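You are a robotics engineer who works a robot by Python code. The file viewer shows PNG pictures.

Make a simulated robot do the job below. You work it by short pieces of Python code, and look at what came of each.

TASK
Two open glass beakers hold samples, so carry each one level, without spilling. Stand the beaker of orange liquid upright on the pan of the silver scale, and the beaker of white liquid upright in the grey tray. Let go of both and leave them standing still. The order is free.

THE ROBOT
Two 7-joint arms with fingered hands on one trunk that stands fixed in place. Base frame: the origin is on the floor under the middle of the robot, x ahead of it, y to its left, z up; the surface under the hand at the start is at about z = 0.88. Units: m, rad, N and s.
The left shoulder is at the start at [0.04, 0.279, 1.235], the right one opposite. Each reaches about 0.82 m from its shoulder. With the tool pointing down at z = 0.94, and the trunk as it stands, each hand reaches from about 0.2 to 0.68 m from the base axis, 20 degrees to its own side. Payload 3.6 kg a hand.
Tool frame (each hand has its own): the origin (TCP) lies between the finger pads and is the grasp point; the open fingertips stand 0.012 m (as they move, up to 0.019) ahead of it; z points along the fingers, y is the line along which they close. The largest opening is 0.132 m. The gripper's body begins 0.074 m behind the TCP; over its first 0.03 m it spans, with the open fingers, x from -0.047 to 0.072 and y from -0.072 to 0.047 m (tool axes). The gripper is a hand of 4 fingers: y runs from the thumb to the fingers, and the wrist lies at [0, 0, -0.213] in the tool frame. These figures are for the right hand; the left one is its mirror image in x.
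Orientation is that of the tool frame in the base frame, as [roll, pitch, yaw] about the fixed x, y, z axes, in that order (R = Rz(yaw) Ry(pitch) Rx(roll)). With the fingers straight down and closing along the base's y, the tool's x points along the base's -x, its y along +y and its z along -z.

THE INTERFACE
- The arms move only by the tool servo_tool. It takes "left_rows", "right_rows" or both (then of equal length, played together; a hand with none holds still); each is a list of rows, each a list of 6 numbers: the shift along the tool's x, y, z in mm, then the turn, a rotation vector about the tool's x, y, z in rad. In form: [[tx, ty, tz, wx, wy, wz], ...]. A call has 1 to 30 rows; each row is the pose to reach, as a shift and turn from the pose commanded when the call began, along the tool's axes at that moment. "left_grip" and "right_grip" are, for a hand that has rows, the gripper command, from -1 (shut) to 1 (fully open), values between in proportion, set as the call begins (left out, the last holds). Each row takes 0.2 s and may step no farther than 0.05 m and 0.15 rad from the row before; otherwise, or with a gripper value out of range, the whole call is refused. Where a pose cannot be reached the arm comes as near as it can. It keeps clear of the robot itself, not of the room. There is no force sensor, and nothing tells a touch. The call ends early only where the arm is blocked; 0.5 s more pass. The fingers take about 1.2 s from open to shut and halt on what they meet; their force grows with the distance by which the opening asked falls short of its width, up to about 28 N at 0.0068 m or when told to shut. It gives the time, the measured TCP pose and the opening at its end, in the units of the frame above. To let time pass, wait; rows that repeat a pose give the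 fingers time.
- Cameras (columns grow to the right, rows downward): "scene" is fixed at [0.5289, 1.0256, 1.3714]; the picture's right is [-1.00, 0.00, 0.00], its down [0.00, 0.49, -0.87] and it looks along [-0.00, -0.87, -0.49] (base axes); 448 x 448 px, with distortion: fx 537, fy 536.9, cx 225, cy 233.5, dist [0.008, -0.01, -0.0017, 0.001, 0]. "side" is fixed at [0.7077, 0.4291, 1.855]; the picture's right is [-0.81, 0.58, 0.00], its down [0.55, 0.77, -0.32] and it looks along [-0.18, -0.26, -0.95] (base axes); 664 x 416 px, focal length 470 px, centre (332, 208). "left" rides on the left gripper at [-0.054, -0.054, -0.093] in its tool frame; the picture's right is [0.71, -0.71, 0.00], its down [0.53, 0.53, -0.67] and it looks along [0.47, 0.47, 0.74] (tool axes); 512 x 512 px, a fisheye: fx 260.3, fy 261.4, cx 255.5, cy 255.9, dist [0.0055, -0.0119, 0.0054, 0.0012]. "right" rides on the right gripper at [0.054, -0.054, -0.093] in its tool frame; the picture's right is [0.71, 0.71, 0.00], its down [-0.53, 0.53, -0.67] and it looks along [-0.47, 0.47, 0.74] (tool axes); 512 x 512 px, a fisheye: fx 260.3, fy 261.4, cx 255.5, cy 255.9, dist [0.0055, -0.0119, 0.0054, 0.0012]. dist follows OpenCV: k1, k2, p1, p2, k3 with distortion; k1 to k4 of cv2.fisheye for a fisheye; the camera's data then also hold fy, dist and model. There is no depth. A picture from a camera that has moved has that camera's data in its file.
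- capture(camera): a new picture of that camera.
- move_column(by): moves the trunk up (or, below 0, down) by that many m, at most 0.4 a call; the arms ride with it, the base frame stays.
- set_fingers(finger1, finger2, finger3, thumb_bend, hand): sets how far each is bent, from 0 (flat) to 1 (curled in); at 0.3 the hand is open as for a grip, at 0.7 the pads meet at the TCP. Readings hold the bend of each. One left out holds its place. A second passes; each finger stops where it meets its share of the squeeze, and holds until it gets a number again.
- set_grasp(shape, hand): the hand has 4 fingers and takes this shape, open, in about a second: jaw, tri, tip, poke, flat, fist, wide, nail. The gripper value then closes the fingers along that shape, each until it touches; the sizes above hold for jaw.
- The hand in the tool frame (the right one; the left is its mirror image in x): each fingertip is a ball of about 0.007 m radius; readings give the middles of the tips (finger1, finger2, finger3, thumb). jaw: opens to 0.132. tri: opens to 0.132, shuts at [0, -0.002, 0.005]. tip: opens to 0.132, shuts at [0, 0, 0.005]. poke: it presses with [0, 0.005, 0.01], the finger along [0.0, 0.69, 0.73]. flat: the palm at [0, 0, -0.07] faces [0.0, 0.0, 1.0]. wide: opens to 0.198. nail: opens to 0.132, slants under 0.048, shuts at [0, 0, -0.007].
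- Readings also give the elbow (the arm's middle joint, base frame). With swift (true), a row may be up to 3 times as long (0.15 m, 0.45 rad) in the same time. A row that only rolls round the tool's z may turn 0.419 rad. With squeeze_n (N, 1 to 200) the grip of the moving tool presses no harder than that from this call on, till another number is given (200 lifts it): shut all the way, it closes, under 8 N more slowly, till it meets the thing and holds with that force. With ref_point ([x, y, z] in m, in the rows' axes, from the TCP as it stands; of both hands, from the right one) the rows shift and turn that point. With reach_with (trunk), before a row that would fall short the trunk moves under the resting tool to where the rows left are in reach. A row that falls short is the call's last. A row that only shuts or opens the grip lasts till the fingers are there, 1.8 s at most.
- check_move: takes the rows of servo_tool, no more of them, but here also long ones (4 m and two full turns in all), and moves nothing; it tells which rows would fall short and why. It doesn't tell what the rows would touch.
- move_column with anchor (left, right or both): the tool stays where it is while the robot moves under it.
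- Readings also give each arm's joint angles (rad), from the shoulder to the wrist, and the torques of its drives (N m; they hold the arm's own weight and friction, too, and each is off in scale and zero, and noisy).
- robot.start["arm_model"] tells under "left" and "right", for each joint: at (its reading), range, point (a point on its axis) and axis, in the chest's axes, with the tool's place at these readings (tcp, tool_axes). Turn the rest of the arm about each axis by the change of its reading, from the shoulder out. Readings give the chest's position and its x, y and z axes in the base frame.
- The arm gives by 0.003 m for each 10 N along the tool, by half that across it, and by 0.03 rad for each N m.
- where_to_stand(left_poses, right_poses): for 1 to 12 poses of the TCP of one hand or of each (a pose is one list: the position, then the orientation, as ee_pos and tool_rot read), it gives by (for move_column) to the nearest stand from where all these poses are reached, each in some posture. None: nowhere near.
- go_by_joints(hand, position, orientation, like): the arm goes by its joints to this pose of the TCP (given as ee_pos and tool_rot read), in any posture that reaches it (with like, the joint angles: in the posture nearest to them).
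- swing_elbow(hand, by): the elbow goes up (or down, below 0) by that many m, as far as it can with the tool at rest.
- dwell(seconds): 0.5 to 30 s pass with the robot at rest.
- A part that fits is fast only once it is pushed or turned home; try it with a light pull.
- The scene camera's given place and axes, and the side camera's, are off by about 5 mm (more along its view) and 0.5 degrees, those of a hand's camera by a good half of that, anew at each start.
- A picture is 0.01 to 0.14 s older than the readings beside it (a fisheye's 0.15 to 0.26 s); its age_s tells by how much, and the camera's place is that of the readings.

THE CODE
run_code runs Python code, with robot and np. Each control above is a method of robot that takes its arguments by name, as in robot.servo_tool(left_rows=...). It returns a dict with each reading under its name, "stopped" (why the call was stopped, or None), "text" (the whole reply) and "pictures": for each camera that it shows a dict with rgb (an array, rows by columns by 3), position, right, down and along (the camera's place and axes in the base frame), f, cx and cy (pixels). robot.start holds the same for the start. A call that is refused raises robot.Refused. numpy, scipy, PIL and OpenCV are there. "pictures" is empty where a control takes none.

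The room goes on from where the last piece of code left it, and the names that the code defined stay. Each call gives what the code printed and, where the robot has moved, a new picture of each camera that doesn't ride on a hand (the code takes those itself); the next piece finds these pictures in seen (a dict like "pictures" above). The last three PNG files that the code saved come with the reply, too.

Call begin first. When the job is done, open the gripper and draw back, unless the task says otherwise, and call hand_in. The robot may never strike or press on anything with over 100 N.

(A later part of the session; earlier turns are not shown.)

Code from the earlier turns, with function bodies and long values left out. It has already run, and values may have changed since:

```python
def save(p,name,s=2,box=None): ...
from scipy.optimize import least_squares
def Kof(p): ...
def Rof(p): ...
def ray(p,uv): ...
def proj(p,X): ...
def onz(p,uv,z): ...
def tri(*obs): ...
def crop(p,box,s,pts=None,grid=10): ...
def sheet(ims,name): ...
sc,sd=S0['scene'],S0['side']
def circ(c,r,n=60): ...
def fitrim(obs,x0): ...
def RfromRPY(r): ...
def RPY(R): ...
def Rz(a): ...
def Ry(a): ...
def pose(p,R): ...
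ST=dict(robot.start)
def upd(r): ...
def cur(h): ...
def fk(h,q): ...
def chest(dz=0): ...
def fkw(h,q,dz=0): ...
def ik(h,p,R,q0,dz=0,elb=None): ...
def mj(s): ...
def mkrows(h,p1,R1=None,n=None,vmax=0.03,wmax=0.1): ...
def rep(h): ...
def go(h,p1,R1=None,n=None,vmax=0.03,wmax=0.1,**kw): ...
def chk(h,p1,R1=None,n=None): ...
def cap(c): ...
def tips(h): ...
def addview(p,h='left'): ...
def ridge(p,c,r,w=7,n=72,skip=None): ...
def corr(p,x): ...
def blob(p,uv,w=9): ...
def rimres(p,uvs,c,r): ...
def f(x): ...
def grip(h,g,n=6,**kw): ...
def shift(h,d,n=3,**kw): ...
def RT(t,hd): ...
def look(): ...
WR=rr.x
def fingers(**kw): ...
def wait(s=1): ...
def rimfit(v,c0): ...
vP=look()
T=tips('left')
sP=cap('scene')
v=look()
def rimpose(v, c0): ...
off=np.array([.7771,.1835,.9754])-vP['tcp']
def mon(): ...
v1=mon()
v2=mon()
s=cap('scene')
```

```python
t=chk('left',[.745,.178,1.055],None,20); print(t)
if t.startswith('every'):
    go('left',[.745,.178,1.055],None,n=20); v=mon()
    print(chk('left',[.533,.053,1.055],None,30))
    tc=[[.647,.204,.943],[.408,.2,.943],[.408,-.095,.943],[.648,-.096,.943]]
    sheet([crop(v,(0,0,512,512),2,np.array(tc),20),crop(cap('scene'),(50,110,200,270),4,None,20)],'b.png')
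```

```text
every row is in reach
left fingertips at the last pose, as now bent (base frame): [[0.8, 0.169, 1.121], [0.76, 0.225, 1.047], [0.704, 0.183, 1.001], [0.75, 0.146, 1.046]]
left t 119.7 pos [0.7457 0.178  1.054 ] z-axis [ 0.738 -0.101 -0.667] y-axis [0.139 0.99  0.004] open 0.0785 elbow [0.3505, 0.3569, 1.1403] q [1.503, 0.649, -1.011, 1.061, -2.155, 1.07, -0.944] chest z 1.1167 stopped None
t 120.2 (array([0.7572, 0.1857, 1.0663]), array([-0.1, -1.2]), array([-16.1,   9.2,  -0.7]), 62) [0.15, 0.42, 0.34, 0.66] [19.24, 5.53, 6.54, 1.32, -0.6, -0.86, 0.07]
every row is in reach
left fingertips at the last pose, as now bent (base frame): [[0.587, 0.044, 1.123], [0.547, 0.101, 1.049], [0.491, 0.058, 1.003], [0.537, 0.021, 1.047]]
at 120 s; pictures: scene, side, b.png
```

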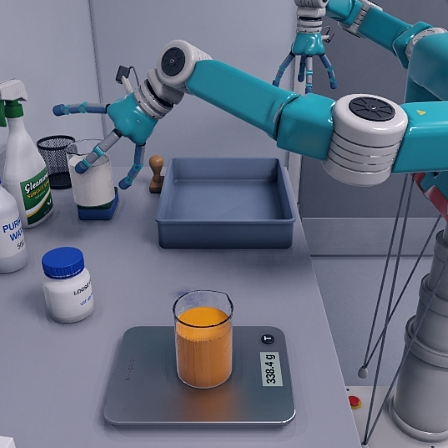

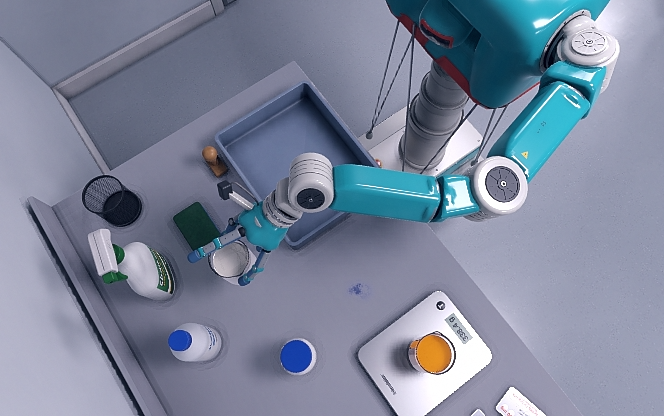

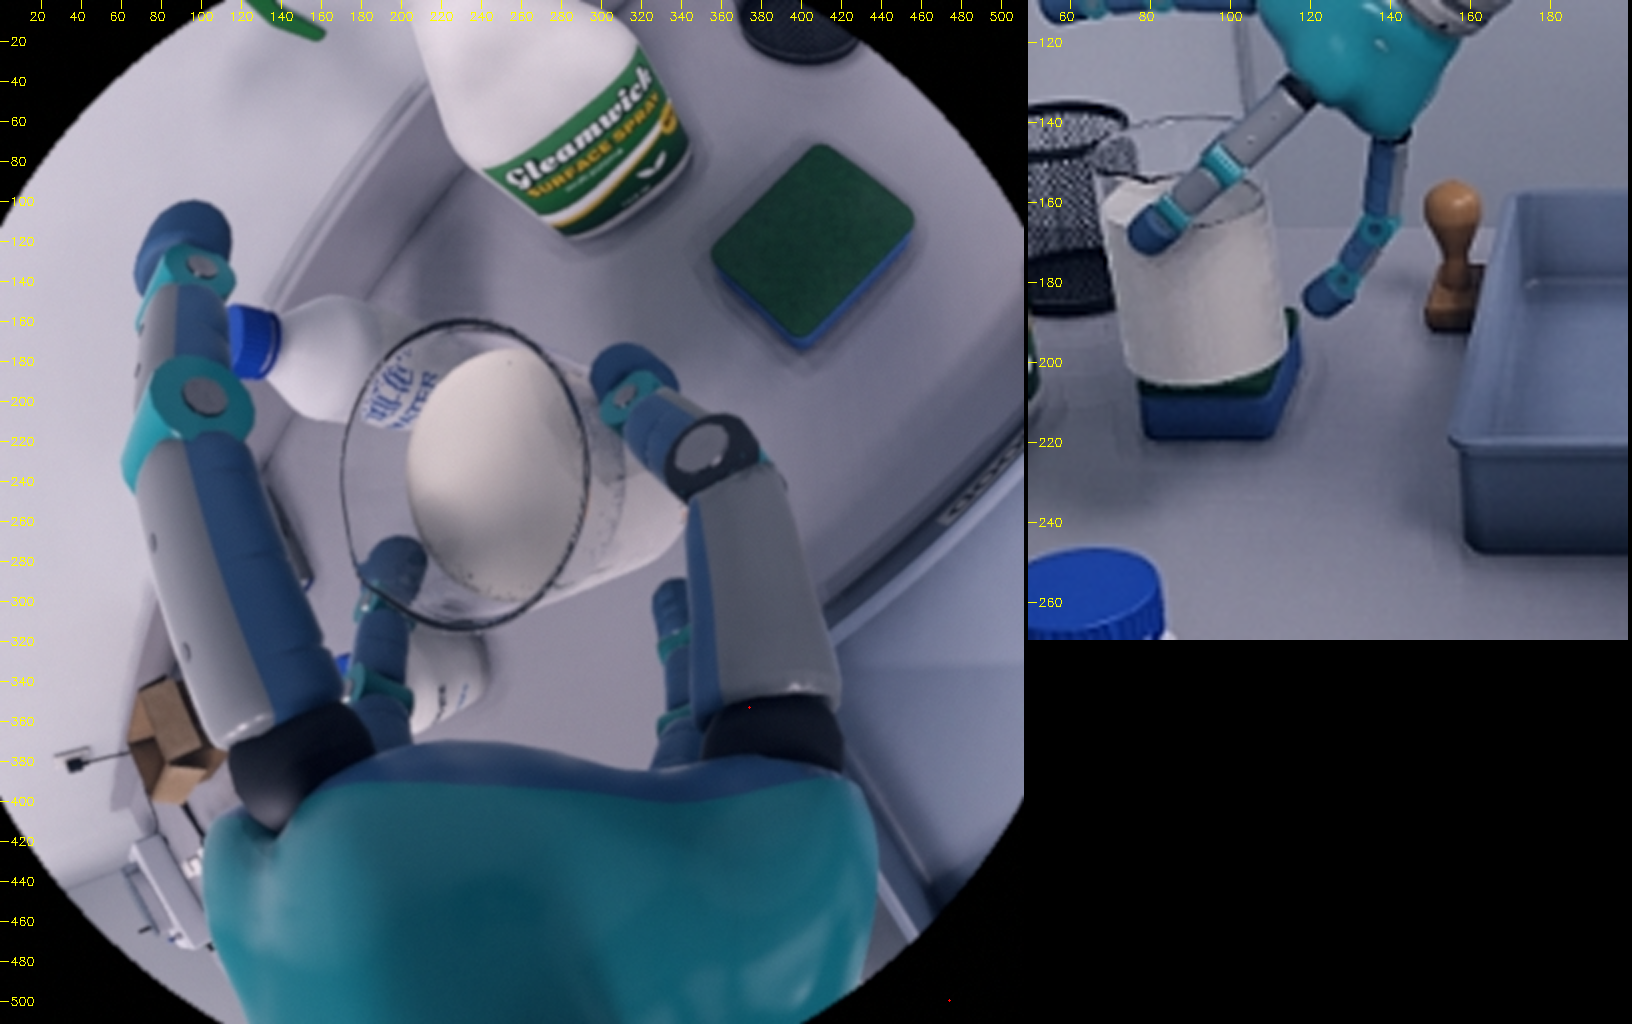

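```python
go('left',[.533,.053,1.055],None,n=30); v=mon()
print(chk('left',[.533,.053,.963],None,20))
sheet([crop(v,(0,0,512,512),2,np.array(tc),20),crop(cap('scene'),(140,80,310,260),4,None,20)],'b.png')
```

```text
left t 126.4 pos [0.5328 0.0527 1.0554] z-axis [ 0.737 -0.104 -0.667] y-axis [0.14  0.99  0.001] open 0.0785 elbow [0.3518, 0.3564, 1.1346] q [1.48, 0.635, -1.019, 1.937, -2.346, 1.63, -0.241] chest z 1.1185 stopped None
t 126.9 (array([0.5456, 0.0612, 1.0687]), array([ 0.7, -0.9]), array([-17.4,  10.2,  -0.3]), 59) [0.15, 0.42, 0.34, 0.66] [15.61, 3.99, 7.44, 0.23, -1.1, -0.27, 0.09]
every row is in reach
left fingertips at the last pose, as now bent (base frame): [[0.587, 0.045, 1.03], [0.547, 0.101, 0.956], [0.491, 0.058, 0.91], [0.537, 0.021, 0.955]]
at 127 s; pictures: scene, side, b.png
```

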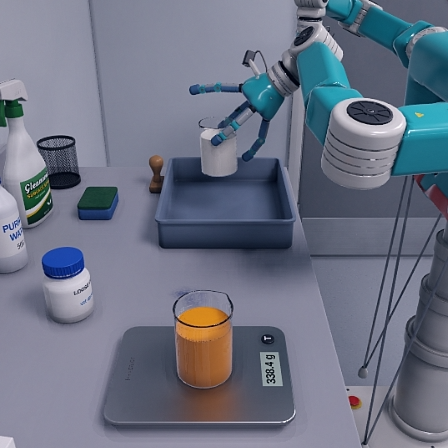

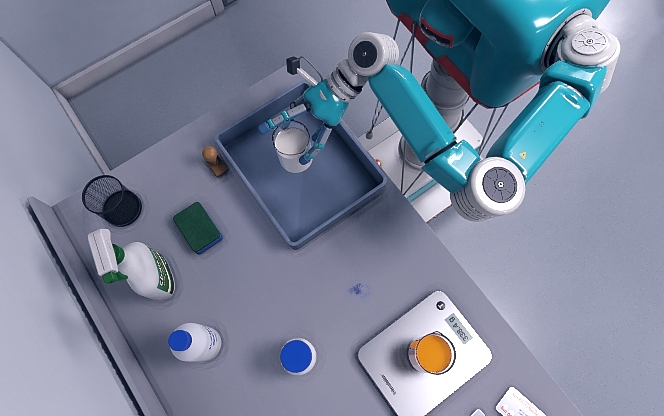

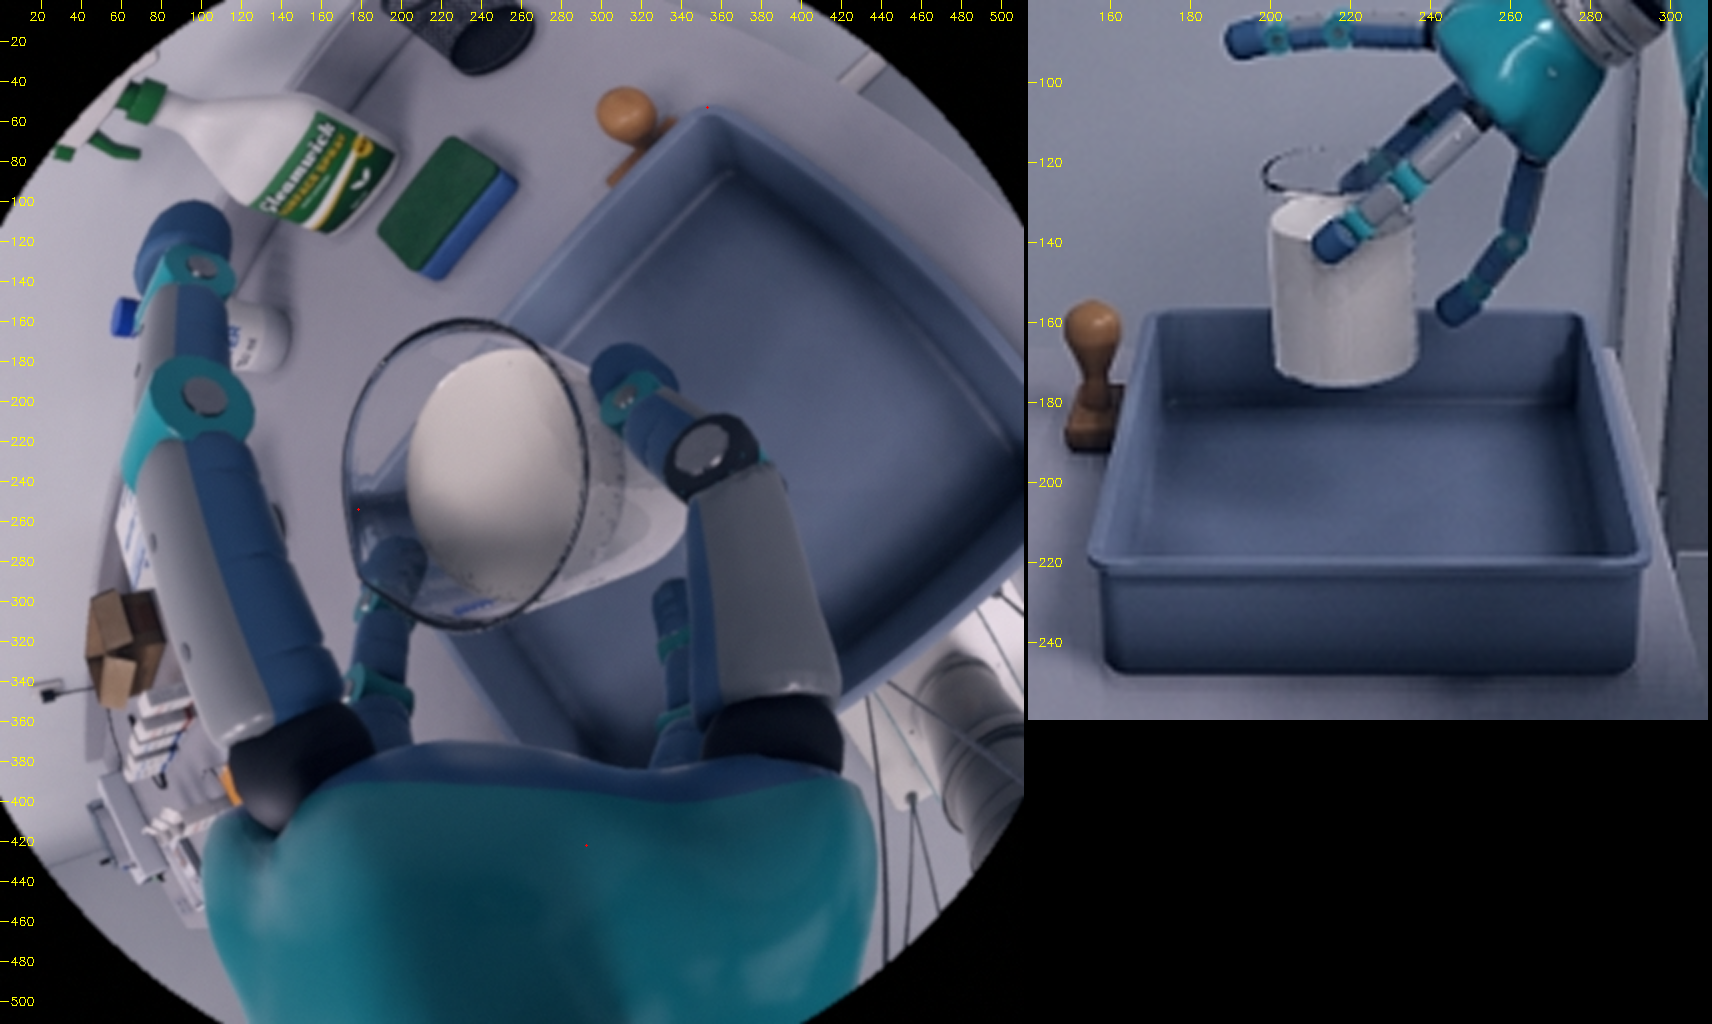

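```python
go('left',[.533,.053,.976],None,n=18); v=mon()
base=np.array(ST['left_joint torques'])
for i in range(12):
    r=upd(robot.servo_tool(left_rows=mkrows('left',cur('left')[0]+[0,0,-.0015],None,3)))
    tq=np.array(ST['left_joint torques']); print(ST['left_ee_pos'],(tq-base).round(2),ST['stopped'])
    if tq[4]-base[4]>.35 or ST['left_ee_pos'][2]<.958 or ST['stopped']: break
v=mon()
sheet([crop(v,(100,100,420,400),2,None,20),crop(cap('scene'),(140,110,310,260),5,None,20)],'b.png')
```

```text
left t 130.7 pos [0.5318 0.0525 0.9756] z-axis [ 0.738 -0.106 -0.667] y-axis [0.143 0.99  0.001] open 0.0785 elbow [0.3472, 0.3628, 1.0915] q [1.351, 0.613, -1.14, 1.957, -2.513, 1.548, -0.175] chest z 1.1185 stopped None
t 131.2 (array([0.544 , 0.0603, 0.9894]), array([ 1. , -2.1]), array([-17.6,   9.5,  -0.8]), 56) [0.15, 0.42, 0.34, 0.66] [15.75, 3.53, 7.64, 1.19, -1.11, -0.21, 0.08]
[0.5333, 0.0536, 0.9764] [-0.65 -0.18 -0.15 -0.15 -0.02 -0.01  0.01] None
[0.5328, 0.0516, 0.9726] [-0.59 -0.22 -0.2  -0.28 -0.08 -0.06  0.02] None
[0.5324, 0.0522, 0.9731] [-0.51 -0.19 -0.22 -0.26 -0.11 -0.04  0.02] None
[0.5335, 0.0526, 0.9709] [-0.61 -0.19 -0.18 -0.07 -0.04 -0.06 -0.04] None
[0.5325, 0.0521, 0.969] [-0.43 -0.08 -0.29 -0.33 -0.07  0.02  0.04] None
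[0.5322, 0.0529, 0.9677] [-0.61  0.63 -0.21  0.32 -0.05  0.    0.03] None
[0.5323, 0.0535, 0.9653] [ 0.18 -0.23 -0.12  0.   -0.05  0.06  0.03] None
[0.5323, 0.051, 0.9649] [-1.08 -0.51 -0.44 -0.34  0.05 -0.05  0.03] None
[0.5328, 0.0513, 0.9644] [-2.18  0.7  -0.95 -0.19  0.49  0.09  0.  ] None
t 139.2 (array([0.5426, 0.0597, 0.9769]), array([-1.3, -2.2]), array([-15. ,   9.7,  -1.8]), 55) [0.15, 0.43, 0.34, 0.66] [13.7, 4.38, 6.45, 0.88, -0.59, 0.06, 0.13]
at 139 s; pictures: scene, side, b.png
```

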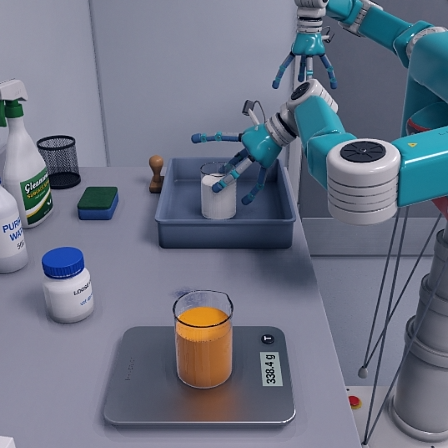

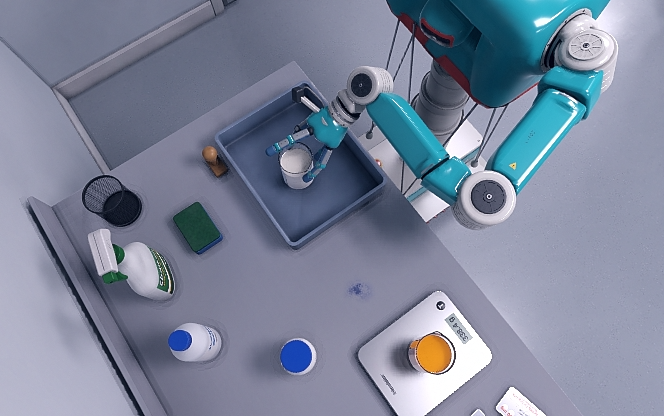

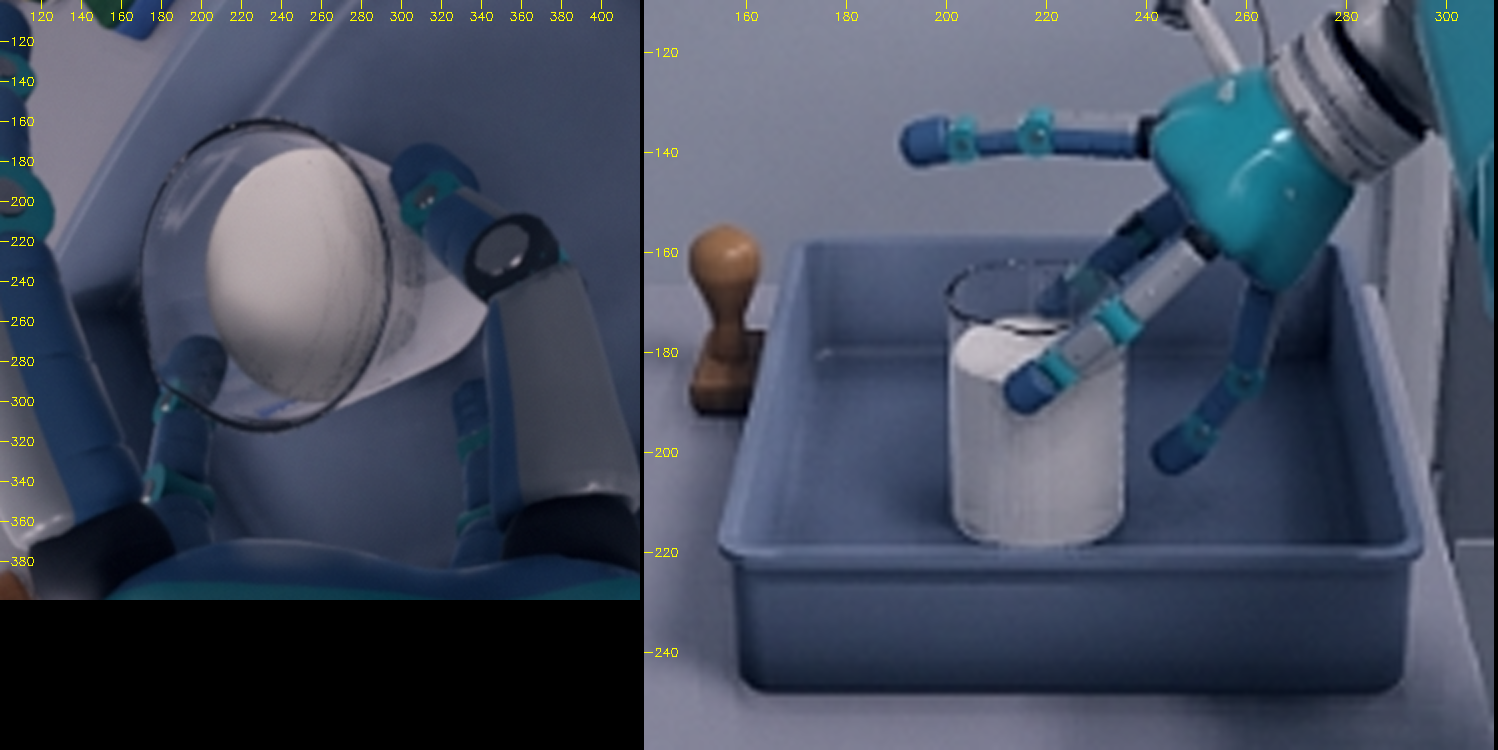

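```python
shift('left',[0,0,-.0007],n=5,squeeze_n=5); v=mon(); print(ST['left_fingertips'])
fingers(finger2=.25,thumb_bend=.3); wait(1); wait(1)
v=mon()
sheet([crop(v,(100,100,420,400),2,None,20),crop(cap('scene'),(140,110,310,260),5,None,20)],'b.png')
```

```text
left t 140.3 pos [0.5325 0.0527 0.9645] z-axis [ 0.739 -0.104 -0.665] y-axis [0.143 0.99  0.004] open 0.0785 elbow [0.3451, 0.3624, 1.0837] q [1.332, 0.609, -1.159, 1.955, -2.541, 1.532, -0.166] chest z 1.1186 stopped None
t 140.8 (array([0.5426, 0.0596, 0.9768]), array([-1.3, -2.4]), array([-15.3,   8.3,  -1.5]), 56) [0.15, 0.43, 0.34, 0.66] [12.84, 3.11, 5.56, 1.16, -0.13, -0.14, 0.17]
[[-0.0867, -0.0002, -0.0031], [0.0001, 0.0492, 0.0105], [0.0672, -0.0002, 0.0055], [0.0002, -0.0301, 0.0125]]
open 0.0861 bend [0.15, 0.36, 0.34, 0.3] tips [[-0.0867, -0.0002, -0.0031], [0.0001, 0.0609, 0.01], [0.0672, -0.0002, 0.0055], [-0.0003, -0.0477, 0.0138]] None
t 143.1 open 0.0882 bend [0.15, 0.32, 0.34, 0.3] tips [[-0.0867, -0.0002, -0.0031], [0.0005, 0.0683, 0.0069], [0.0672, -0.0002, 0.0055], [0.0, -0.0516, 0.0124]]
t 144.1 open 0.0896 bend [0.15, 0.27, 0.34, 0.3] tips [[-0.0867, -0.0002, -0.0031], [0.0003, 0.0757, 0.0052], [0.0672, -0.0002, 0.0055], [-0.0002, -0.0551, 0.0135]]
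t 144.6 (array([0.543 , 0.0613, 0.9776]), array([-1.1, -2.4]), array([-18.3,   9. ,  -3.7]), 55) [0.15, 0.25, 0.34, 0.3] [13.96, 3.43, 6.43, 1.19, -0.52, -0.15, 0.11]
at 145 s; pictures: scene, side, b.png
```

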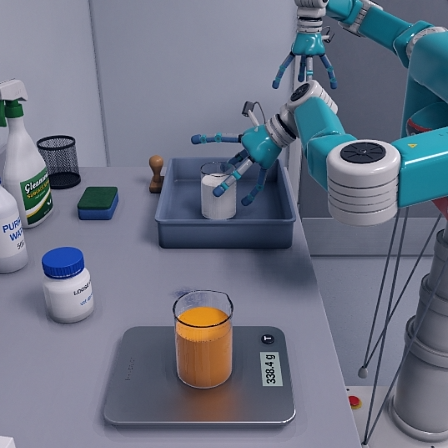

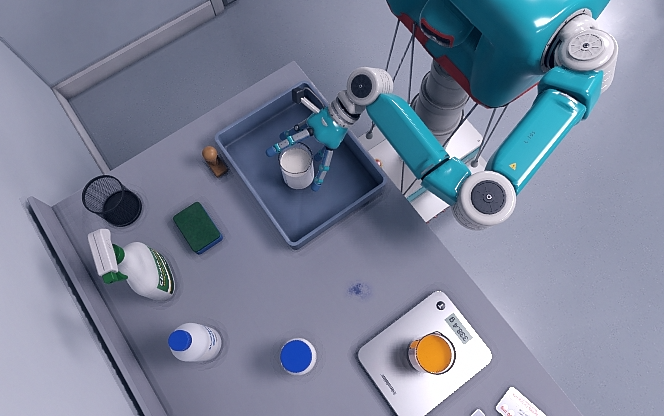

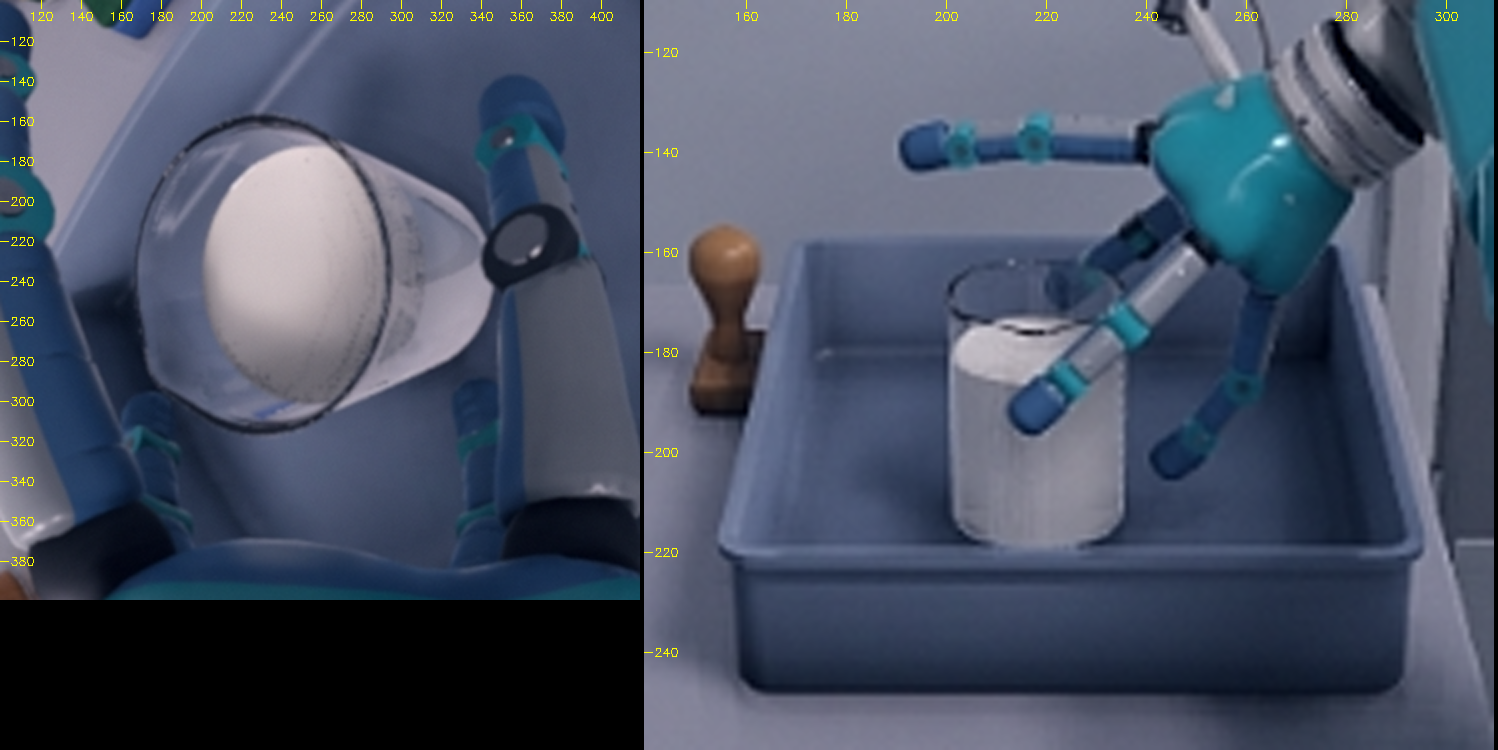

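```python
wait(1)
p,_=cur('left')
go('left',p+[-.022,.003,.035],None,n=8)
t=chk('left',[.50,.06,1.13]); print(t)
go('left',[.50,.06,1.13],None,n=12)
upd(robot.set_grasp(shape='jaw',hand='left')); grip('left',1,n=3,squeeze_n=200)
print(chk('left',[.47,.27,1.15],RT(20,-8)))
v=look()
sheet([crop(v,(0,0,512,400),2,None,20),crop(cap('scene'),(140,110,310,260),4,None,20)],'b.png')
```

```text
t 145.6 open 0.0908 bend [0.15, 0.25, 0.34, 0.3] tips [[-0.0867, -0.0002, -0.0031], [0.0001, 0.0779, 0.0035], [0.0672, -0.0002, 0.0055], [-0.0005, -0.0584, 0.0119]]
left t 147.7 pos [0.5099 0.0547 0.9984] z-axis [ 0.738 -0.105 -0.667] y-axis [0.142 0.99  0.002] open 0.0933 elbow [0.3479, 0.3634, 1.1027] q [1.379, 0.632, -1.107, 2.046, -2.466, 1.627, -0.143] chest z 1.1185 stopped None
every row is in reach
left fingertips at the last pose, as now bent (base frame): [[0.555, 0.053, 1.196], [0.513, 0.138, 1.127], [0.46, 0.067, 1.076], [0.5, -0.001, 1.122]]
left t 150.6 pos [0.4993 0.0605 1.1295] z-axis [ 0.738 -0.105 -0.667] y-axis [0.142 0.99  0.002] open 0.0965 elbow [0.3502, 0.3561, 1.1798] q [1.602, 0.677, -0.909, 1.993, -2.176, 1.759, -0.237] chest z 1.1185 stopped None
open 0.1318 bend [0.3, 0.3, 0.3, 0.3] tips [[-0.0727, 0.0008, 0.0051], [-0.0006, 0.0731, 0.0052], [0.0732, -0.0008, 0.0041], [-0.0001, -0.073, 0.0058]] None
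every row is in reach
left fingertips at the last pose, as now bent (base frame): [[0.539, 0.26, 1.172], [0.482, 0.342, 1.146], [0.404, 0.279, 1.122], [0.461, 0.197, 1.147]]
at 153 s; pictures: scene, side, b.png
```

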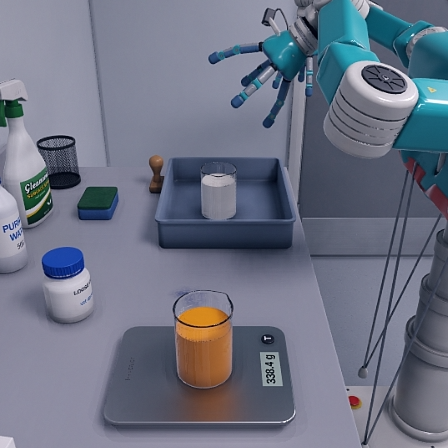

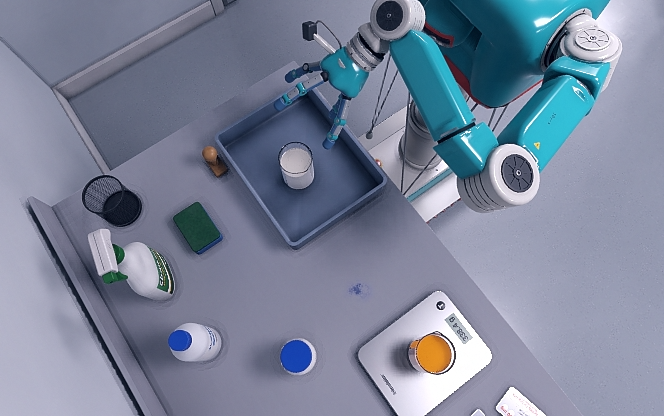

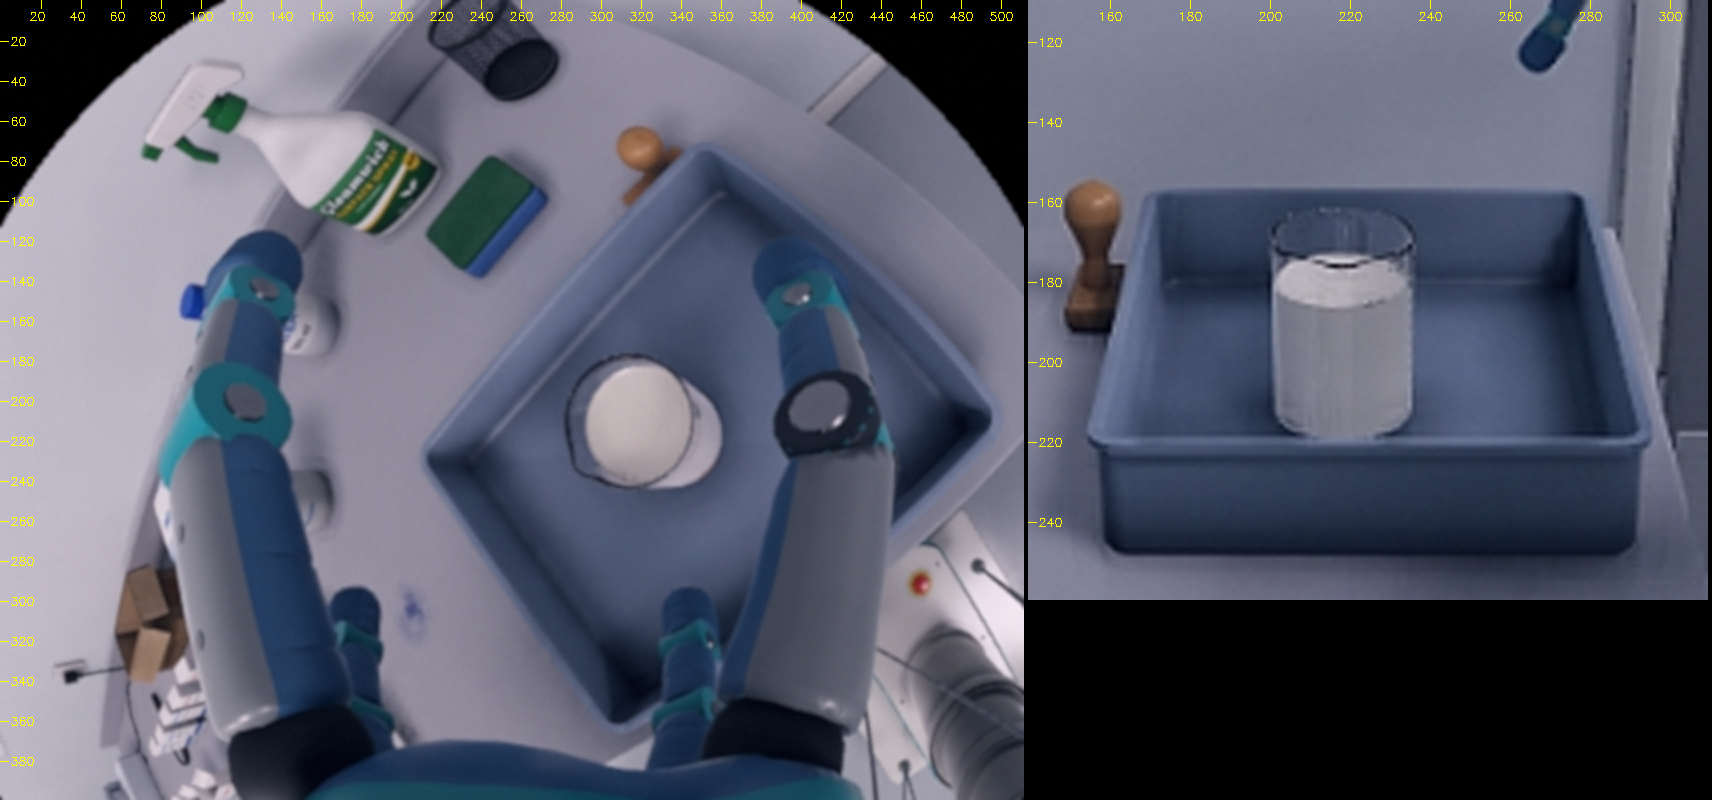

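```python
upd(robot.move_column(by=.11)); rep('left')
t=chk('left',[.44,.28,1.2],RT(20,-8)); print(t)
if t.startswith('every'): go('left',[.44,.28,1.2],RT(20,-8))
upd(robot.dwell(seconds=3)); rep('left'); rep('right')
sF,dF=cap('scene'),cap('side')
sheet([crop(sc,(0,60,330,448),2,None,0),crop(sF,(0,60,330,448),2,None,0)],'b.png')
sheet([crop(sd,(60,50,540,416),1.7 if 0 else 2,None,0),crop(dF,(60,50,540,416),2,None,0)],'c.png')
```

```text
left t 154.5 pos [0.5008 0.0613 1.2393] z-axis [ 0.737 -0.104 -0.668] y-axis [0.142 0.99  0.002] open 0.1318 elbow [0.338, 0.3662, 1.3141] q [1.648, 0.719, -1.011, 1.972, -2.122, 1.662, -0.201] chest z 1.23 stopped None
every row is in reach
left fingertips at the last pose, as now bent (base frame): [[0.509, 0.27, 1.22], [0.451, 0.352, 1.194], [0.373, 0.289, 1.169], [0.431, 0.207, 1.195]]
left t 157.5 pos [0.4387 0.2784 1.1987] z-axis [ 0.341 -0.047 -0.939] y-axis [0.141 0.99  0.001] open 0.1318 elbow [0.2277, 0.523, 1.2982] q [1.36, 1.299, -0.773, 2.058, -1.522, 1.695, -0.639] chest z 1.2301 stopped None
left t 160.5 pos [0.4388 0.2784 1.1987] z-axis [ 0.342 -0.047 -0.938] y-axis [0.141 0.99  0.001] open 0.1318 elbow [0.2291, 0.5246, 1.3005] q [1.36, 1.297, -0.773, 2.058, -1.522, 1.695, -0.639] chest z 1.2301 stopped None
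right t 160.5 pos [ 0.3289 -0.3503  1.1516] z-axis [ 0.005 -0.001 -1.   ] y-axis [-0.001  1.    -0.001] open 0.1317 elbow [0.16, -0.5673, 1.2674] q [0.944, 1.471, -0.431, 2.208, 1.885, -1.888, -0.55] chest z 1.2301 stopped None
at 161 s; pictures: scene, side, b.png, c.png
```

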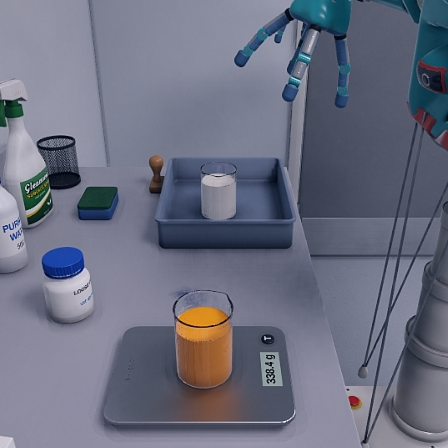

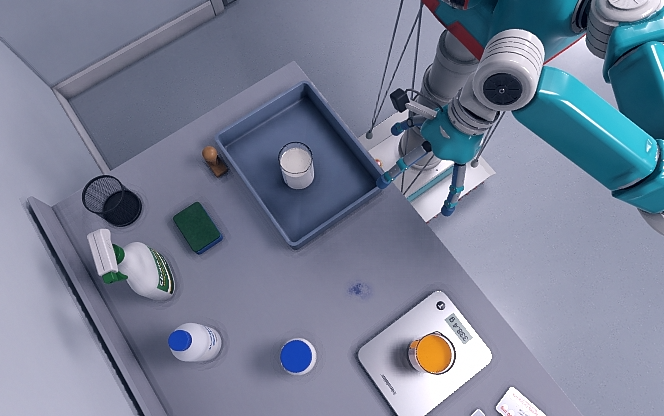

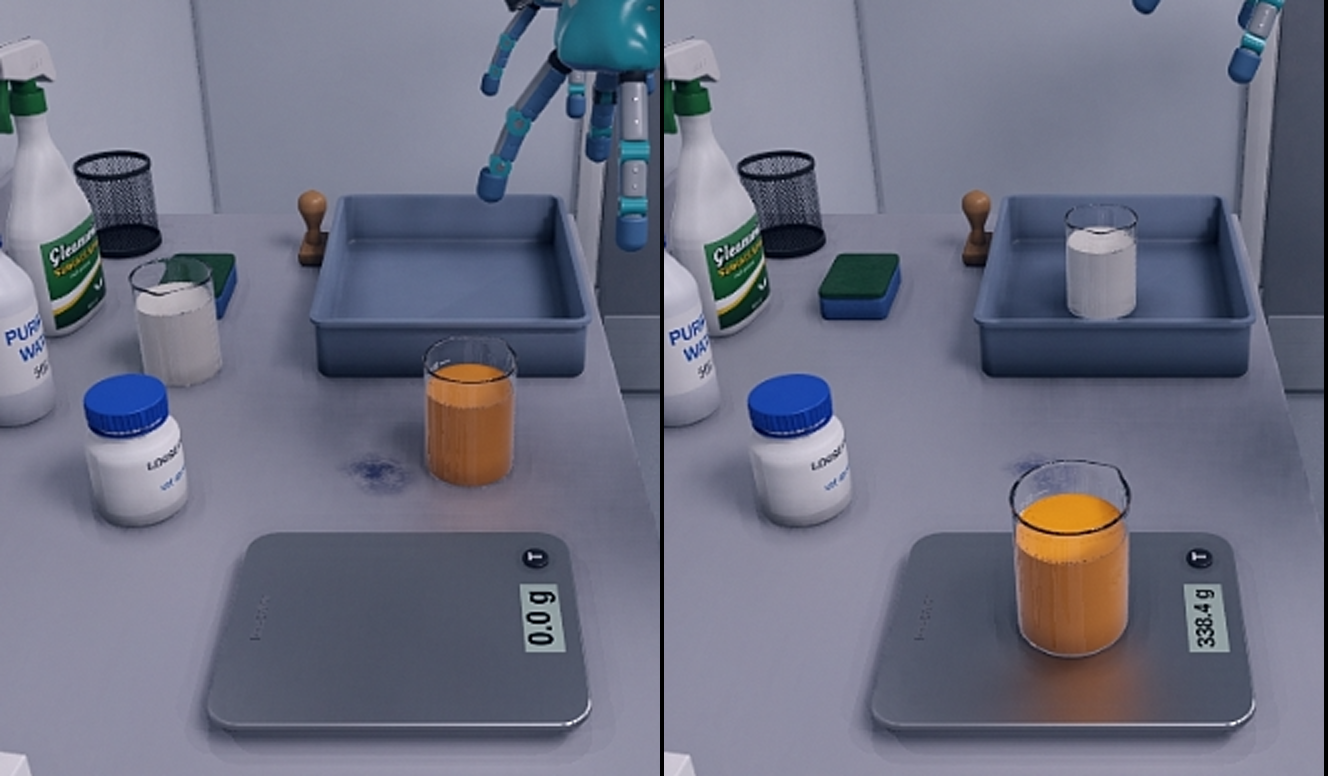

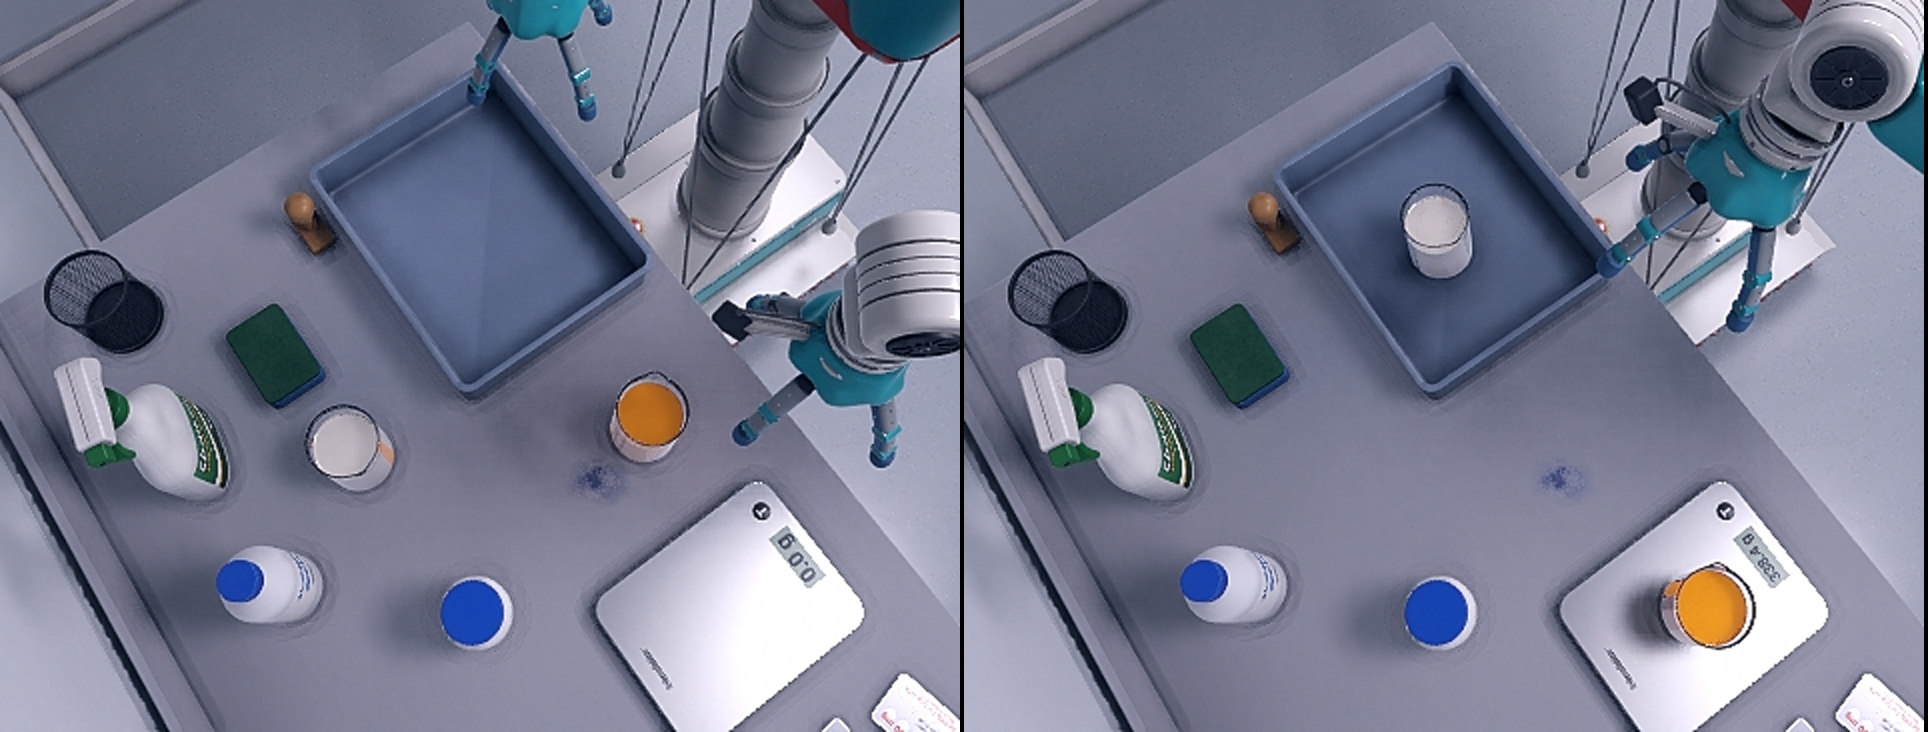

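Request:
hand_in()

```text
Handed in.
```

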